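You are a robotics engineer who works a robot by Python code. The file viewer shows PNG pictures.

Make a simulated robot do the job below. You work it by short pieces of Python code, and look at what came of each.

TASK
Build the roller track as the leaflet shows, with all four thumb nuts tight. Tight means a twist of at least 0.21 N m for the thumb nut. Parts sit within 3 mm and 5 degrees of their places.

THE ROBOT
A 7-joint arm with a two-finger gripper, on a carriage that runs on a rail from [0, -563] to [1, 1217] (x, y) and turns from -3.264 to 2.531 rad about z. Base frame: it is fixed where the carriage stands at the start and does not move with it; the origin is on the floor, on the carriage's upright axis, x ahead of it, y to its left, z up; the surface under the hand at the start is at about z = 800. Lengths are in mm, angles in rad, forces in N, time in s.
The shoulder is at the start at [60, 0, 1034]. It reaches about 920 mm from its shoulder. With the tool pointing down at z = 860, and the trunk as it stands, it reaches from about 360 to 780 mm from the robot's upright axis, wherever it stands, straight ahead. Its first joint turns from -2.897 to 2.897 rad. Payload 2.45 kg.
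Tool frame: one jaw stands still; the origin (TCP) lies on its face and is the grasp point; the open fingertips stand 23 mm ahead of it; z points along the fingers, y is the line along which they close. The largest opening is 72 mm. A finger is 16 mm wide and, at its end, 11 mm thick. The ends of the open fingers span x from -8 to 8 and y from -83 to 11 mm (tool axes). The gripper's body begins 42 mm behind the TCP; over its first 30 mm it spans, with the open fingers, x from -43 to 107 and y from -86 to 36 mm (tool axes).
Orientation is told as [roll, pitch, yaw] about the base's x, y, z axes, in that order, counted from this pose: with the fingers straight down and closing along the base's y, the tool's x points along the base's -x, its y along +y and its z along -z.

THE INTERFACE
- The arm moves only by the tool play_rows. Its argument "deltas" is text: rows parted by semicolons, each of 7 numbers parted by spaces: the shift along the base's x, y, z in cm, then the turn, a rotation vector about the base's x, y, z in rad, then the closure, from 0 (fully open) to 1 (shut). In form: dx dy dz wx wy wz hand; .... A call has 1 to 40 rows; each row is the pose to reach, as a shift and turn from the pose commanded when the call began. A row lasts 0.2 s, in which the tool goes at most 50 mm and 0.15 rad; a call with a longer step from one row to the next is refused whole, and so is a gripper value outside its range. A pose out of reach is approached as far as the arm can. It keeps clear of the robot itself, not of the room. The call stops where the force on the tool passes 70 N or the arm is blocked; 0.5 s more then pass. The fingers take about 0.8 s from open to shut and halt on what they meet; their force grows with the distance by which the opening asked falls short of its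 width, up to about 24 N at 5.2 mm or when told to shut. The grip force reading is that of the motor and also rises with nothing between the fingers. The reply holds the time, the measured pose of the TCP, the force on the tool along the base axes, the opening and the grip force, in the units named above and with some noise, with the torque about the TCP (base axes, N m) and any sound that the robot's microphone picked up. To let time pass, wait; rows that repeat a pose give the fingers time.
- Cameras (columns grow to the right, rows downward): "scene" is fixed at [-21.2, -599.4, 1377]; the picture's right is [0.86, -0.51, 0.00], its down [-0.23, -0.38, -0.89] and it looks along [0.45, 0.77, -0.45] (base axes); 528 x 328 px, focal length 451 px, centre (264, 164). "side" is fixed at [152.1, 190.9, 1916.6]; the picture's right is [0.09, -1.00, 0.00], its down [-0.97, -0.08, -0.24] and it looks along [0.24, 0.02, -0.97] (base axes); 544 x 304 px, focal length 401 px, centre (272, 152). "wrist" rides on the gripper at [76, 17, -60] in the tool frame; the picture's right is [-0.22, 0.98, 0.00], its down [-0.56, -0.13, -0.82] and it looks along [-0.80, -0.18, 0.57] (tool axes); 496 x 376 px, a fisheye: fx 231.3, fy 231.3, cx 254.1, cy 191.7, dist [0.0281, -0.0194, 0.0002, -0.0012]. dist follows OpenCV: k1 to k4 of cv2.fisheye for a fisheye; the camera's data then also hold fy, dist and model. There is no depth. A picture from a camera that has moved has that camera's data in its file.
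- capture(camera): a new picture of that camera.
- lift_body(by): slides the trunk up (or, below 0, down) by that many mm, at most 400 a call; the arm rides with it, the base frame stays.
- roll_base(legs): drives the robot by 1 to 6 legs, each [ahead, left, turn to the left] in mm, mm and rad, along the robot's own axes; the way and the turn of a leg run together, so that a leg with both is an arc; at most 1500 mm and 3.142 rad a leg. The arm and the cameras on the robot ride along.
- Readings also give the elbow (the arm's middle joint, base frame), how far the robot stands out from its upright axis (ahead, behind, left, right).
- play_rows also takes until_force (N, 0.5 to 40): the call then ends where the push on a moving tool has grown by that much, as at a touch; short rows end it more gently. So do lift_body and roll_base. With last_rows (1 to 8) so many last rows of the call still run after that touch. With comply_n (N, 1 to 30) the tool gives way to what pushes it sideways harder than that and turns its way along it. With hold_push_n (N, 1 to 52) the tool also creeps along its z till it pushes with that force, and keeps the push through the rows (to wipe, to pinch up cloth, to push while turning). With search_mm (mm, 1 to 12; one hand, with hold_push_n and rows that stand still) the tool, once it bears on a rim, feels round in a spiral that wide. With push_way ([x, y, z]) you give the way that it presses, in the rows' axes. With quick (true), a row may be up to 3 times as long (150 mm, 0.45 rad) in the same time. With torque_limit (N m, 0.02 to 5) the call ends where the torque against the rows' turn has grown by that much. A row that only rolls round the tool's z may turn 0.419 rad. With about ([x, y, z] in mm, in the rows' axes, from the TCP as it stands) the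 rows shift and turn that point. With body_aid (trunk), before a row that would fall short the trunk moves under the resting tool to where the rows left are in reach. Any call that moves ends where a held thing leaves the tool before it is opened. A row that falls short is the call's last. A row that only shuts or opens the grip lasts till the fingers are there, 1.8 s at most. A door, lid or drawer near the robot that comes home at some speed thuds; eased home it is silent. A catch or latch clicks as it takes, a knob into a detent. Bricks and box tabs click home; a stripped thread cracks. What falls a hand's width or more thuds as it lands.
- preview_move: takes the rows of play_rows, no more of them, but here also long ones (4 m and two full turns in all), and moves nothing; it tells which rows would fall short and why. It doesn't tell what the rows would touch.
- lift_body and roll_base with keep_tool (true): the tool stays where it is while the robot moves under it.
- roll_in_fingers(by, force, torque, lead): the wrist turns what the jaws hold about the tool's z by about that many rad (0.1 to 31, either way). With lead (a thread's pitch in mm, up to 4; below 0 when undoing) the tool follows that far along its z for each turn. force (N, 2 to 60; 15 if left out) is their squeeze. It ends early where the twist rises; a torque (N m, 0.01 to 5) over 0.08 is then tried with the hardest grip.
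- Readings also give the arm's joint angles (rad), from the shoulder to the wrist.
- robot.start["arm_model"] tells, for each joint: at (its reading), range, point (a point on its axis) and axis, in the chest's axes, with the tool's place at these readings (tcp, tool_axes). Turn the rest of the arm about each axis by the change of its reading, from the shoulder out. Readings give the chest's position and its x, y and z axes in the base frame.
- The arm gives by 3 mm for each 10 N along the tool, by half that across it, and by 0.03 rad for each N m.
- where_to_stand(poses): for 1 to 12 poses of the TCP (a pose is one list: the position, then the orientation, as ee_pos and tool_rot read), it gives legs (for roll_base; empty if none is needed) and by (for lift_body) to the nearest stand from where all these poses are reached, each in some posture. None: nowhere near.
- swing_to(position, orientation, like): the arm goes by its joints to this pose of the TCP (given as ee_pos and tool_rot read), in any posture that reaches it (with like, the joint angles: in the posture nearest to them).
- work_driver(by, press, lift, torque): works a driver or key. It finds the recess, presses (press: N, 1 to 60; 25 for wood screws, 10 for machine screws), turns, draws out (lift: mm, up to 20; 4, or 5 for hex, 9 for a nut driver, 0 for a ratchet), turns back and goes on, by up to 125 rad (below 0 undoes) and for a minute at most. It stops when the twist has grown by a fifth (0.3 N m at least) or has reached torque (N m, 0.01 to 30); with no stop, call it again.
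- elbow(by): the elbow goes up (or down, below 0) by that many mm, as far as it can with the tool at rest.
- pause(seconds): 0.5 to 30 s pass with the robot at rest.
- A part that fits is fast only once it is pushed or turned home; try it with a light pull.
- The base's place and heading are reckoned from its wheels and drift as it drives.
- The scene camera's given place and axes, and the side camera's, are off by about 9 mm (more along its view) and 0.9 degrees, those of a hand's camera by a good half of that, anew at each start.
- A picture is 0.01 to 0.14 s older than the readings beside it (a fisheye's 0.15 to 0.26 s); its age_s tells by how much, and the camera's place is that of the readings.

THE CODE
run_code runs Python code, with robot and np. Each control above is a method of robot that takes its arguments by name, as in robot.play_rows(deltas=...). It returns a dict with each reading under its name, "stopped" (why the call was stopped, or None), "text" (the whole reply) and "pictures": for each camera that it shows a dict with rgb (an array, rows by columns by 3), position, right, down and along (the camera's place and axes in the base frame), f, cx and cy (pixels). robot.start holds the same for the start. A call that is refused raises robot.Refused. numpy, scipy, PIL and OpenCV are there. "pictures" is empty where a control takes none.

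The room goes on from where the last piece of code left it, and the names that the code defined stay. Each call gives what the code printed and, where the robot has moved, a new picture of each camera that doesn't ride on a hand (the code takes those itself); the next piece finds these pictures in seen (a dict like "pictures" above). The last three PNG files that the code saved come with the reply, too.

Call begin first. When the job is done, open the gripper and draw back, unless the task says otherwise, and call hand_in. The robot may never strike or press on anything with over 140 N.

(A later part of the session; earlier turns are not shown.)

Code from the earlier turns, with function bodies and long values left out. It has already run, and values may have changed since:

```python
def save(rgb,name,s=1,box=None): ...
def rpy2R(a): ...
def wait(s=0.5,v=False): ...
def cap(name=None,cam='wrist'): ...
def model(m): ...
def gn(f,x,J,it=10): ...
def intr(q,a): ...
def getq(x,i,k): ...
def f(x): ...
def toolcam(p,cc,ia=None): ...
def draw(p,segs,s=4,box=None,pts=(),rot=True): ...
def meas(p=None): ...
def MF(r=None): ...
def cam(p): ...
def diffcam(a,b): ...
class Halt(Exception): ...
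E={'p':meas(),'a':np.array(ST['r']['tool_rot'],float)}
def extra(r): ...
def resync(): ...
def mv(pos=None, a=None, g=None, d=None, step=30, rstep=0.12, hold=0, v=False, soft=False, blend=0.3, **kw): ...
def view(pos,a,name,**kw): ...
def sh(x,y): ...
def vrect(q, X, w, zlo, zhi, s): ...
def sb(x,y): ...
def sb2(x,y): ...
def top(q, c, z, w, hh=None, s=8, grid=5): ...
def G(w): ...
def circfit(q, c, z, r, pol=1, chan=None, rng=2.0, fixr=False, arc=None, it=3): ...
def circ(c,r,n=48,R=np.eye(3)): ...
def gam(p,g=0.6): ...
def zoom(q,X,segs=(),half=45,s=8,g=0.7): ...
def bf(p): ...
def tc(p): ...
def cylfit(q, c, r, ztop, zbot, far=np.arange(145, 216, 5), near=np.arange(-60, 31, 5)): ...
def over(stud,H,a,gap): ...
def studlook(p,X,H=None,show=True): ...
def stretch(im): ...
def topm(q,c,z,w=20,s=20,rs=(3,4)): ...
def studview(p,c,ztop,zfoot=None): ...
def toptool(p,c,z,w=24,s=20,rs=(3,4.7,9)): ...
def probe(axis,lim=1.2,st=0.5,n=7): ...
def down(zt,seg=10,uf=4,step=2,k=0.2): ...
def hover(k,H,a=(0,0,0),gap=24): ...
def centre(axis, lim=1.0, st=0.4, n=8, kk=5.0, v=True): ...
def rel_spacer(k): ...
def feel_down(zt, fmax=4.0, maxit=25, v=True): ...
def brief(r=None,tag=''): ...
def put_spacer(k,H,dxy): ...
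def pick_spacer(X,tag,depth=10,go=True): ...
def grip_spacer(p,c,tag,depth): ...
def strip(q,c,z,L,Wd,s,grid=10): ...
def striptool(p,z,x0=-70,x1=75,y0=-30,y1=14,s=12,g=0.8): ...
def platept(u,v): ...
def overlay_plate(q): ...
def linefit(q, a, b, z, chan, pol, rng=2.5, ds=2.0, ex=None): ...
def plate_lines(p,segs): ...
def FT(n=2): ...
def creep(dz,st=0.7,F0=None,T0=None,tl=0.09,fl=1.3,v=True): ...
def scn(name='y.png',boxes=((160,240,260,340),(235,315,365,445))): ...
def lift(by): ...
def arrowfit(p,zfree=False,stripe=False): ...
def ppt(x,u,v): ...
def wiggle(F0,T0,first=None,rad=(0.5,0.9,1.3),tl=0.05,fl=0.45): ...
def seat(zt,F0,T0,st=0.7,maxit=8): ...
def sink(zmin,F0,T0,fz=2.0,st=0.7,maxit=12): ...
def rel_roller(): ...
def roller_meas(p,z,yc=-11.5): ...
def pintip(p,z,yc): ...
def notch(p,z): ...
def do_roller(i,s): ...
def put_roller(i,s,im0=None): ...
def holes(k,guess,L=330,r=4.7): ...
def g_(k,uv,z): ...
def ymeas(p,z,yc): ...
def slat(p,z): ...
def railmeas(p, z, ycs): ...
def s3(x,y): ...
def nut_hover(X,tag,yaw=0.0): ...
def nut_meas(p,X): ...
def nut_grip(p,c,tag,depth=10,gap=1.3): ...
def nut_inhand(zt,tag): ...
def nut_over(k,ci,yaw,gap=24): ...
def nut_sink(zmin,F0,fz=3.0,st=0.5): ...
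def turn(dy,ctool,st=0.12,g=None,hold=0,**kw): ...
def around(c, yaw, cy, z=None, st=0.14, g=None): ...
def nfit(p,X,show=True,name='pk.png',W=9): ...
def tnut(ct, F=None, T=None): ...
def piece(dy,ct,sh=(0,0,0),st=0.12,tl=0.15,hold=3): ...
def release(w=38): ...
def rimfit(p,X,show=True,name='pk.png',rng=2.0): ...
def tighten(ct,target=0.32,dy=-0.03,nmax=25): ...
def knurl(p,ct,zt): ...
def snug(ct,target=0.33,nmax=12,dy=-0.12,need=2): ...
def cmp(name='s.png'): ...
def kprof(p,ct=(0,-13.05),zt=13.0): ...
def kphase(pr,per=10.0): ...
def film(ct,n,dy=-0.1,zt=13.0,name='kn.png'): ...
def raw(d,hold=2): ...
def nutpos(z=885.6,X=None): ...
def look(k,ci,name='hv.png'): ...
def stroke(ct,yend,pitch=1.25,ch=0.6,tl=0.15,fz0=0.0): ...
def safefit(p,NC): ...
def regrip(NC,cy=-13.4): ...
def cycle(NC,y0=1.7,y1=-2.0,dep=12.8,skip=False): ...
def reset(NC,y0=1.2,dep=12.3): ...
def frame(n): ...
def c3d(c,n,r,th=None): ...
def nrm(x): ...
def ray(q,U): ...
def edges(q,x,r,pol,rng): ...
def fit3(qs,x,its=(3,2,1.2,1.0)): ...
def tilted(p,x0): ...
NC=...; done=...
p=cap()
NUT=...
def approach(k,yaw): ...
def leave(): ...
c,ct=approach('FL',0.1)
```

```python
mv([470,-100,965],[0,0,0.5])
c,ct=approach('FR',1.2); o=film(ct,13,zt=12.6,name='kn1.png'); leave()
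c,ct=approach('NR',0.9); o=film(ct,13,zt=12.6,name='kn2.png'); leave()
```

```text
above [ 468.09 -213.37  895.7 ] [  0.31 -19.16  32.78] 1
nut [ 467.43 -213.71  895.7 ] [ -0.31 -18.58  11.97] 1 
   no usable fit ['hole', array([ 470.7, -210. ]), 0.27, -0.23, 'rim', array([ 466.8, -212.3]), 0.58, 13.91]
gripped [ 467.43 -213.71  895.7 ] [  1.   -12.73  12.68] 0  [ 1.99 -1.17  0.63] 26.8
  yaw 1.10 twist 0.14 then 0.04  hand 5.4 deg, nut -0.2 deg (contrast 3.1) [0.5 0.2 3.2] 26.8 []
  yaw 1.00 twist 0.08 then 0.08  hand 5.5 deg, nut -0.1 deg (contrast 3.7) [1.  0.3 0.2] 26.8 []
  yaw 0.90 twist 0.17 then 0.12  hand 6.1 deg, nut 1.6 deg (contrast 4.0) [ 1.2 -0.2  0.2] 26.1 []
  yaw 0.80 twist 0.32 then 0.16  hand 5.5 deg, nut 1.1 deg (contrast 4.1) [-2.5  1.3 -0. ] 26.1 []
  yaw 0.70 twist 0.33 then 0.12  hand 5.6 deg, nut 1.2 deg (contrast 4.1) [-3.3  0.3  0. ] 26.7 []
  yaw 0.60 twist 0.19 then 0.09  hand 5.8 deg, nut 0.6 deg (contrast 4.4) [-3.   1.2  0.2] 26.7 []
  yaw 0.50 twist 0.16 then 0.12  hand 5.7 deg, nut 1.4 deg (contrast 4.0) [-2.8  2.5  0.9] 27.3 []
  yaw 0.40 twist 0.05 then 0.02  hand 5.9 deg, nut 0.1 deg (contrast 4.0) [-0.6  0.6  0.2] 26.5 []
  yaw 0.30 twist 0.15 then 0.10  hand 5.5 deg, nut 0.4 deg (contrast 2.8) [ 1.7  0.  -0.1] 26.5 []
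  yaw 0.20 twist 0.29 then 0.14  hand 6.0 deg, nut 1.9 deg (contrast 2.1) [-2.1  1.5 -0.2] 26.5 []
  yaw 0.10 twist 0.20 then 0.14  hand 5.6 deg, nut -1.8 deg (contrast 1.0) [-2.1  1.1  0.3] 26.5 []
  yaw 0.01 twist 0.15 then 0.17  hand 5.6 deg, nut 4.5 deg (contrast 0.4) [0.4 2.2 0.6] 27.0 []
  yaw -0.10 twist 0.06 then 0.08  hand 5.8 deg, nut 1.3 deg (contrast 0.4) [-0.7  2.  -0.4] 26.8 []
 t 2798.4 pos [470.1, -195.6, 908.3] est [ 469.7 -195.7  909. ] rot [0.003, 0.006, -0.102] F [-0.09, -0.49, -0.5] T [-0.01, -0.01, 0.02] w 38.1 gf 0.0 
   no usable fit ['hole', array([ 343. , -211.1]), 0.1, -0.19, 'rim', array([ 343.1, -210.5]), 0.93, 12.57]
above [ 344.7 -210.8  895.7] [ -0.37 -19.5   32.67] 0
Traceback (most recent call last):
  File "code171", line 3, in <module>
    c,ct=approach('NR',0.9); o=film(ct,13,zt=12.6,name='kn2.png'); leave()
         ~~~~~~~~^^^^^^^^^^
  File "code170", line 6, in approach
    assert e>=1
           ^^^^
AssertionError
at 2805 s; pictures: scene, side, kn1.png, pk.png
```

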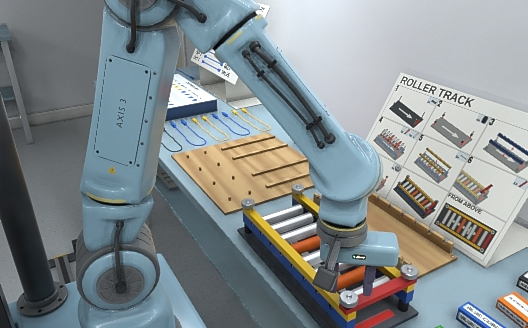

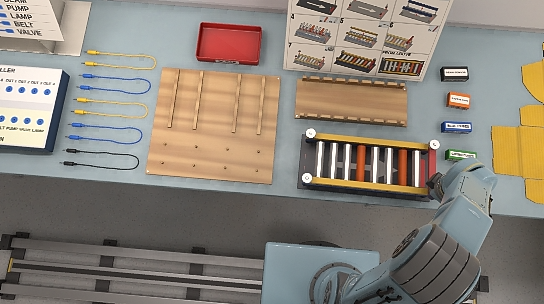

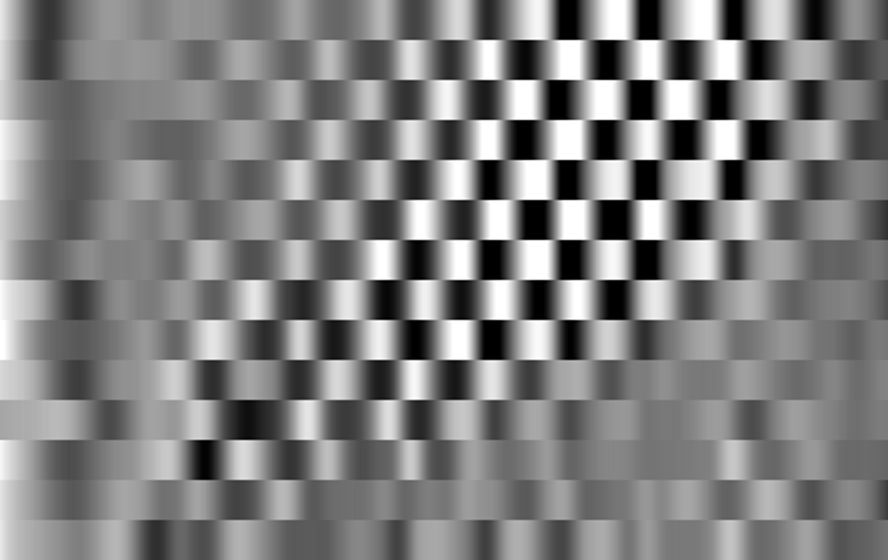

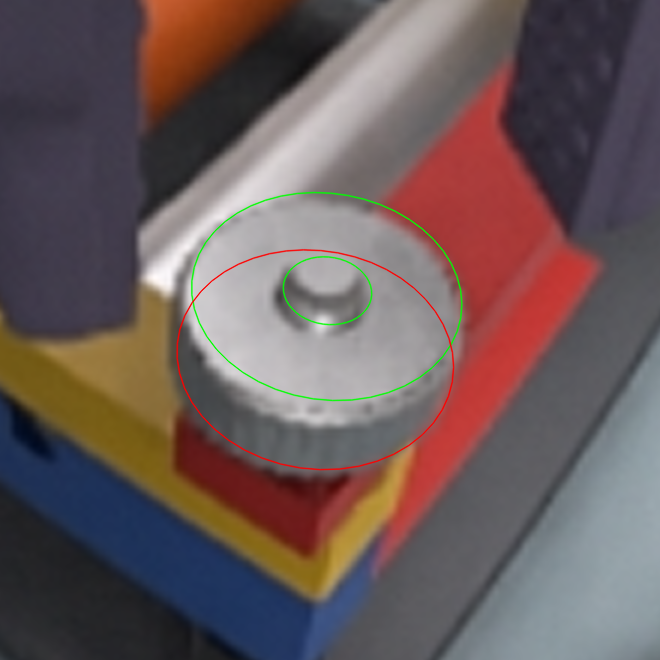

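```python
safefit.miss=0
mv(d=[-1.0,-0.3,0],hold=1,blend=0); r=mv(d=[0,0,-20.2],step=4,until_force=4.5,blend=0,v=True); assert not r['stopped']
c,ct=regrip(np.array([343.9,-211.0,895.7])); o=film(ct,13,zt=12.6,name='kn2.png'); leave()
```

```text
t 2806.9 pos [330.1, -199.7, 908.1] est [ 329.1 -199.5  908.3] rot [-0.004, 0.0, 0.9] F [0.3, -0.9, -0.9] T [0.04, -0.02, -0.01] w 38.1 gf 0.1 
nut [ 343.33 -211.1   895.7 ] [  1.25 -18.82  11.98] 1 
gripped [ 343.23 -211.17  895.7 ] [  0.62 -12.93  11.68] 1  [ 2.5  -1.08  0.1 ] 26.6
  yaw 0.81 twist 0.10 then 0.07  hand 5.3 deg, nut -1.4 deg (contrast 1.4) [1.9 0.2 0.1] 26.6 []
  yaw 0.70 twist -0.01 then -0.08  hand 6.0 deg, nut 2.1 deg (contrast 1.4) [ 1.  -0.9  0.3] 26.4 []
  yaw 0.60 twist 0.23 then 0.15  hand 5.7 deg, nut 0.2 deg (contrast 1.5) [ 0.5 -0.1  0. ] 26.4 []
  yaw 0.50 twist 0.22 then 0.13  hand 5.7 deg, nut 0.6 deg (contrast 1.8) [ 1.1 -0.  -0. ] 26.9 []
  yaw 0.41 twist 0.24 then 0.14  hand 5.6 deg, nut 0.4 deg (contrast 1.6) [-1.2  0.7 -0.6] 26.9 []
  yaw 0.30 twist 0.17 then 0.13  hand 5.8 deg, nut 0.0 deg (contrast 1.6) [-1.9  2.5  0.1] 26.9 []
  yaw 0.20 twist 0.10 then 0.08  hand 6.0 deg, nut 0.4 deg (contrast 2.2) [-0.1  0.2  0.3] 26.9 []
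  yaw 0.10 twist 0.15 then 0.07  hand 5.5 deg, nut 2.3 deg (contrast 1.4) [-1.9  1.7  0.4] 26.3 []
  yaw 0.00 twist 0.33 then 0.18  hand 5.8 deg, nut 0.5 deg (contrast 1.4) [-1.1  2.   0. ] 26.3 []
  yaw -0.10 twist 0.29 then 0.17  hand 5.5 deg, nut 0.6 deg (contrast 1.3) [-0.5  5.1  0.1] 26.9 []
  yaw -0.20 twist 0.15 then 0.14  hand 5.8 deg, nut -0.1 deg (contrast 1.3) [-1.4  4.4  0. ] 26.9 []
  yaw -0.30 twist 0.12 then 0.07  hand 5.7 deg, nut -0.1 deg (contrast 1.7) [1.6 1.7 0.1] 26.9 []
  yaw -0.40 twist 0.01 then 0.01  hand 6.1 deg, nut -0.2 deg (contrast 1.4) [-0.3  2.1 -0. ] 26.9 []
 t 2827.5 pos [350.0, -195.2, 907.3] est [ 349.9 -194.8  908.4] rot [0.003, 0.004, -0.401] F [-0.01, 0.02, 0.04] T [0.01, -0.01, 0.03] w 37.7 gf 0.1
at 2830 s; pictures: scene, side, pk.png, kn2.png
```

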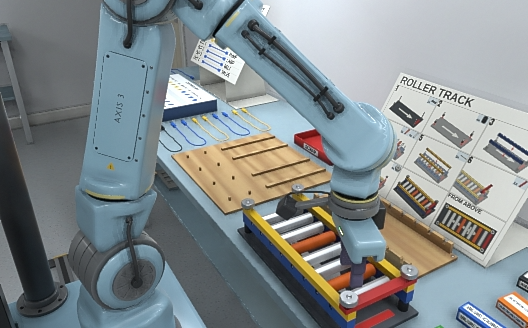

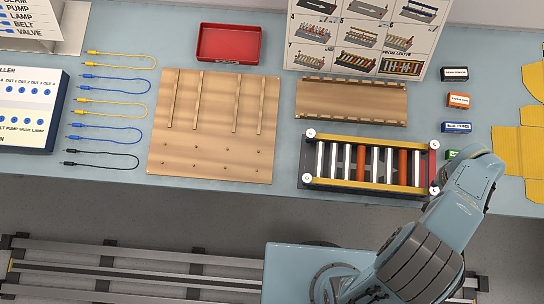

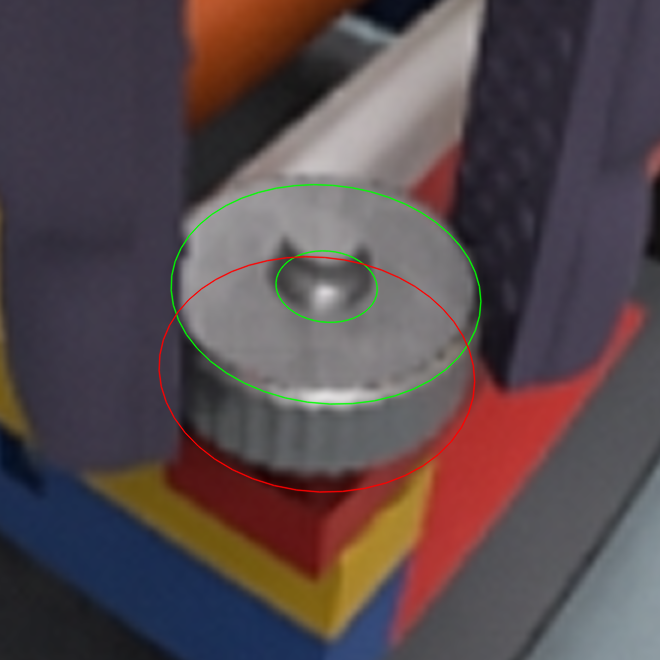

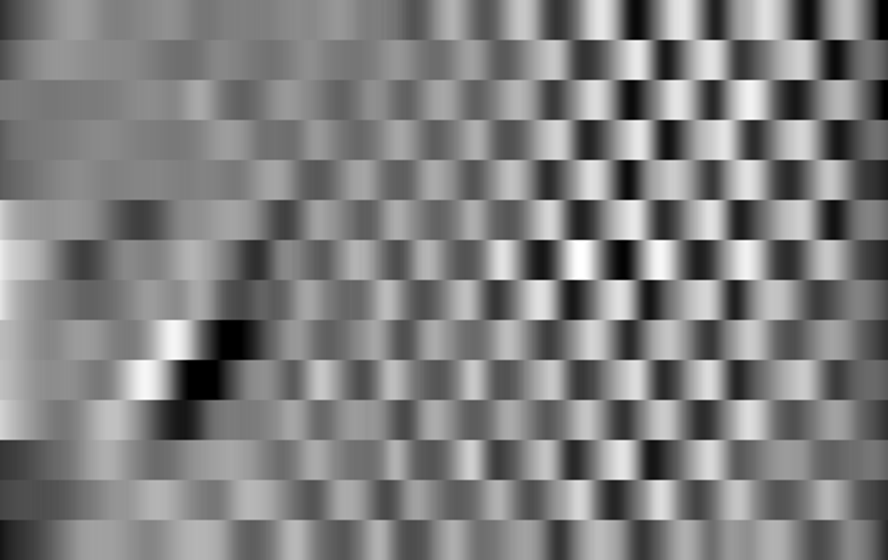

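```python
p=view([470,-60,1040],[0,0,0],'fin1',g=0); 
save(strip(cam(p),[410,-46],872,440,220,3.5),'top.png')
mv([430,300,1080],[0,0,0],g=0,v=True); wait(2,True)
s=robot.capture(camera='scene')['pictures']['scene']; s2=robot.capture(camera='side')['pictures']['side']
s0=robot.start['pictures']['scene']['rgb']; s20=robot.start['pictures']['side']['rgb']
save(np.vstack([s0,s['rgb']]),'s.png',2.2); save(np.vstack([s20,s2['rgb']]),'s2.png',2.2)
```

```text
t 2835.4 pos [429.8, 300.2, 1082.3] est [ 429.9  300.1 1080.7] rot [-0.002, 0.003, 0.001] F [0.1, 0.0, 0.8] T [0.01, 0.01, 0.01] w 71.4 gf 0.1 
 t 2837.4 pos [429.4, 300.3, 1082.0] est [ 429.9  300.1 1080.7] rot [-0.002, 0.003, 0.001] F [0.15, 0.05, -0.02] T [0.0, -0.02, -0.02] w 71.4 gf 0.0
at 2837 s; pictures: scene, side, top.png, s.png, s2.png
```

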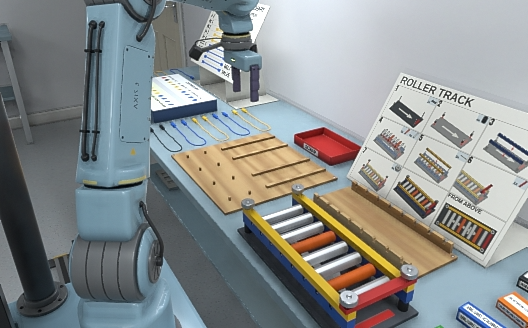

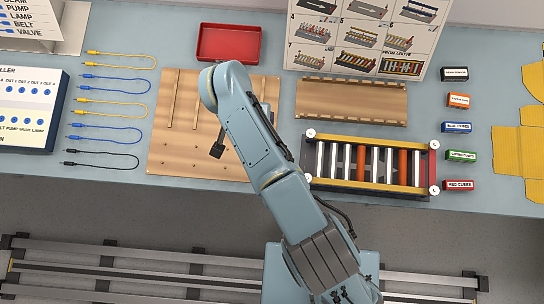

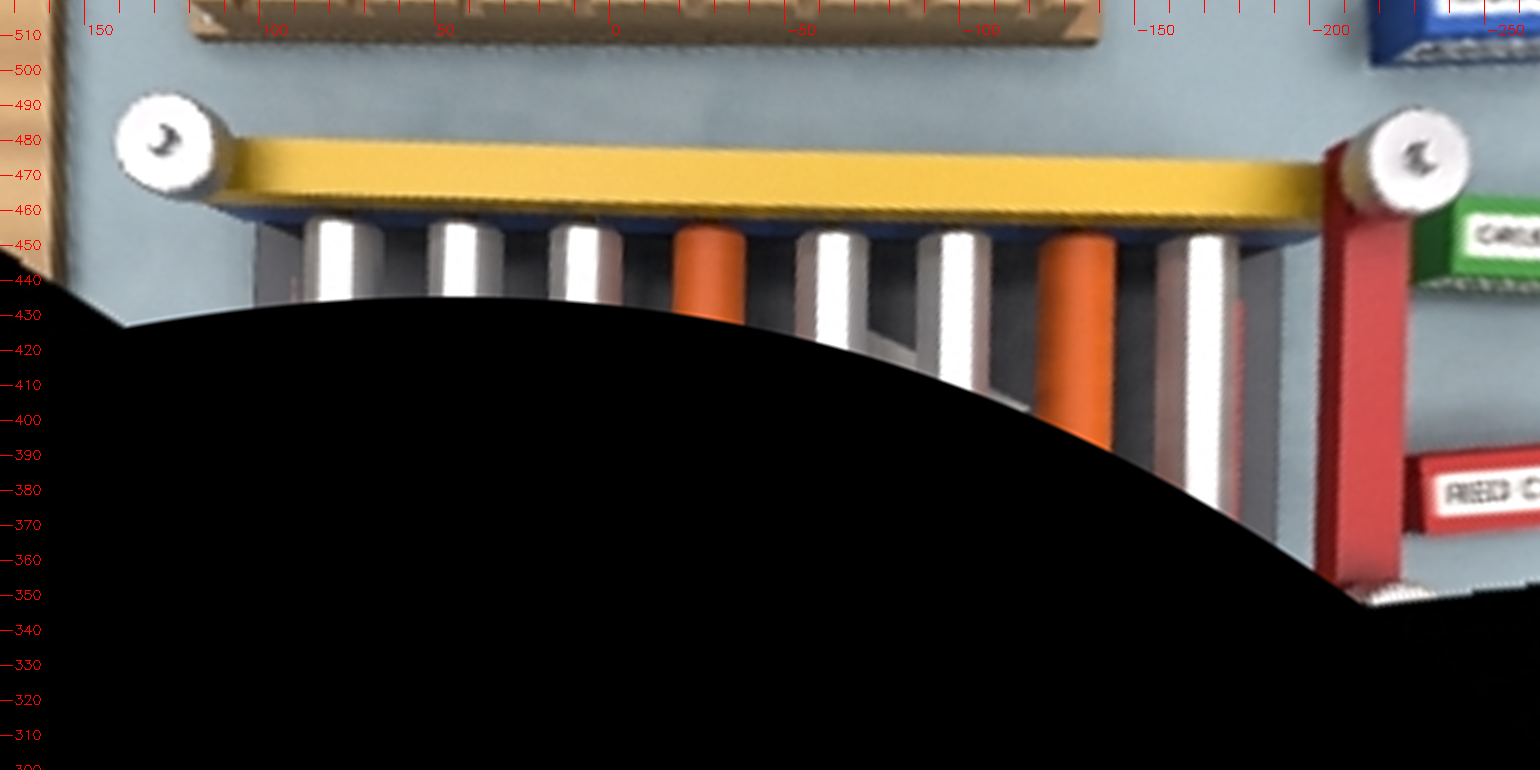

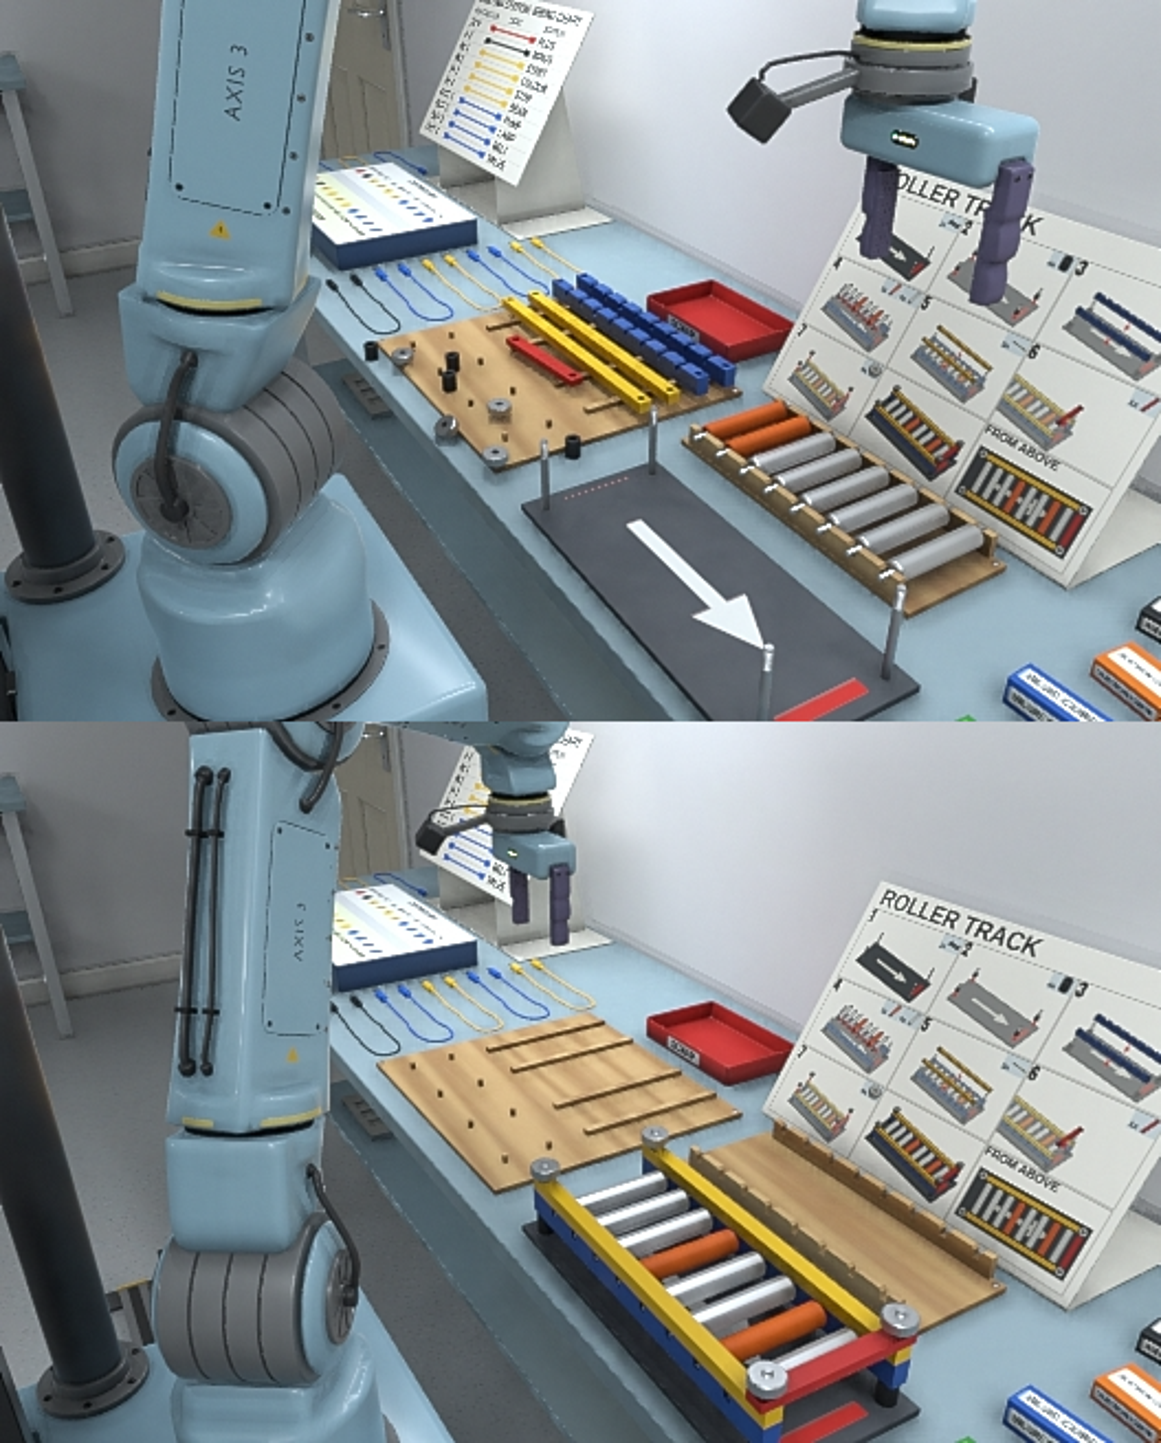

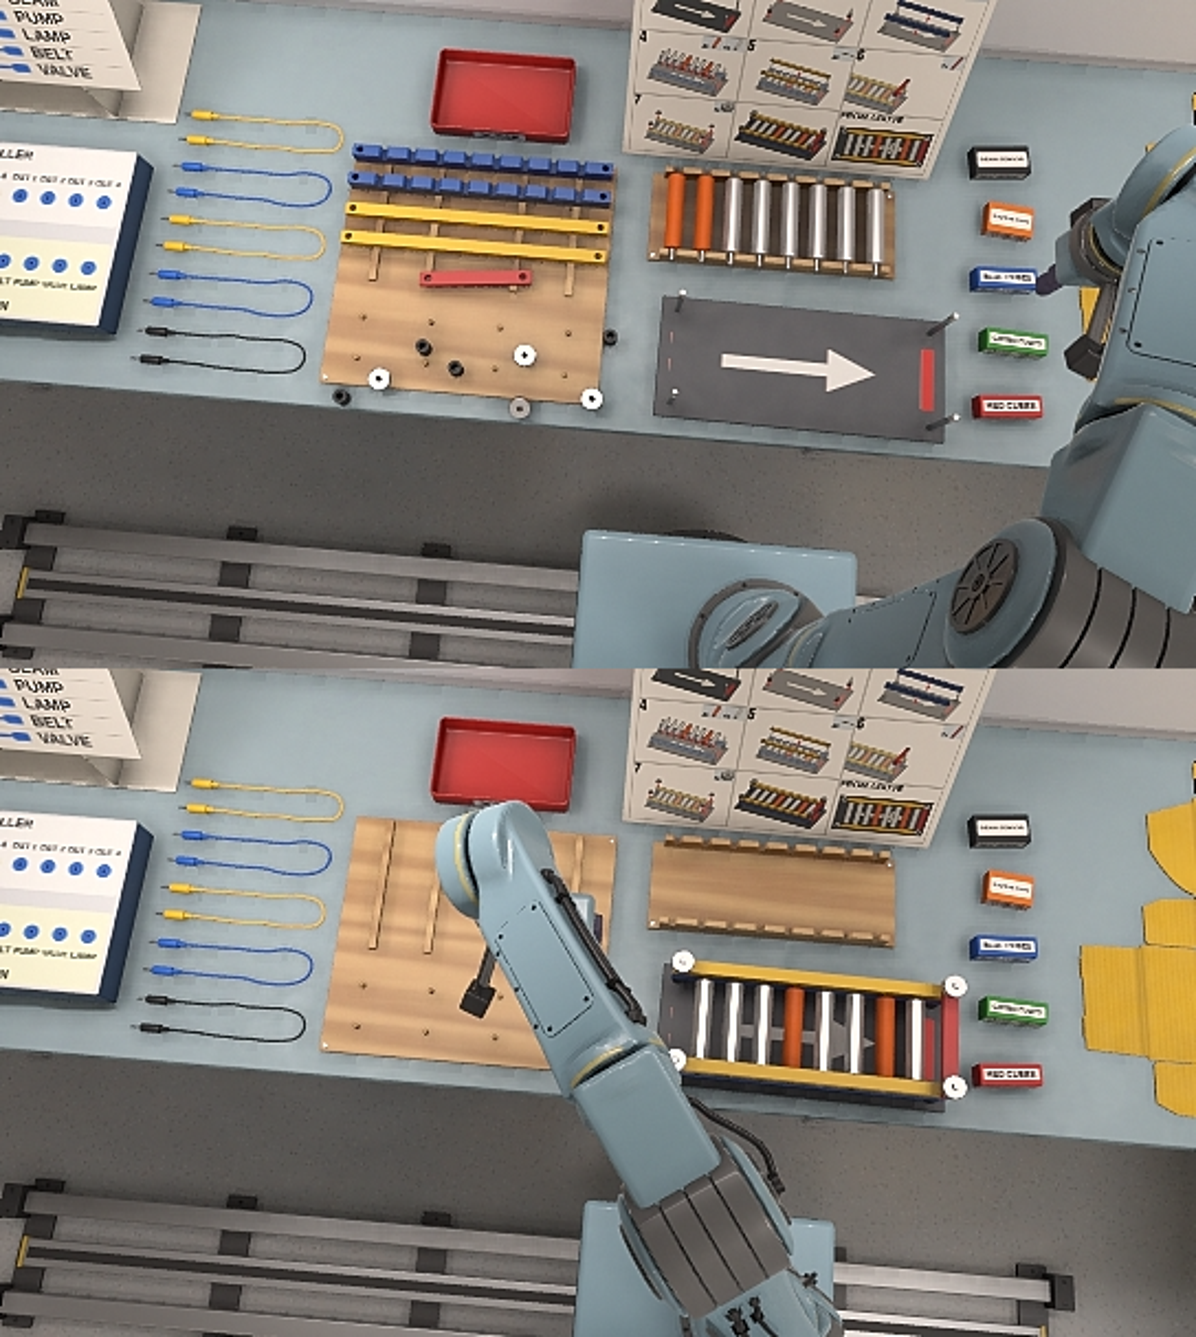

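Request:
hand_in()

```text
Handed in.
```

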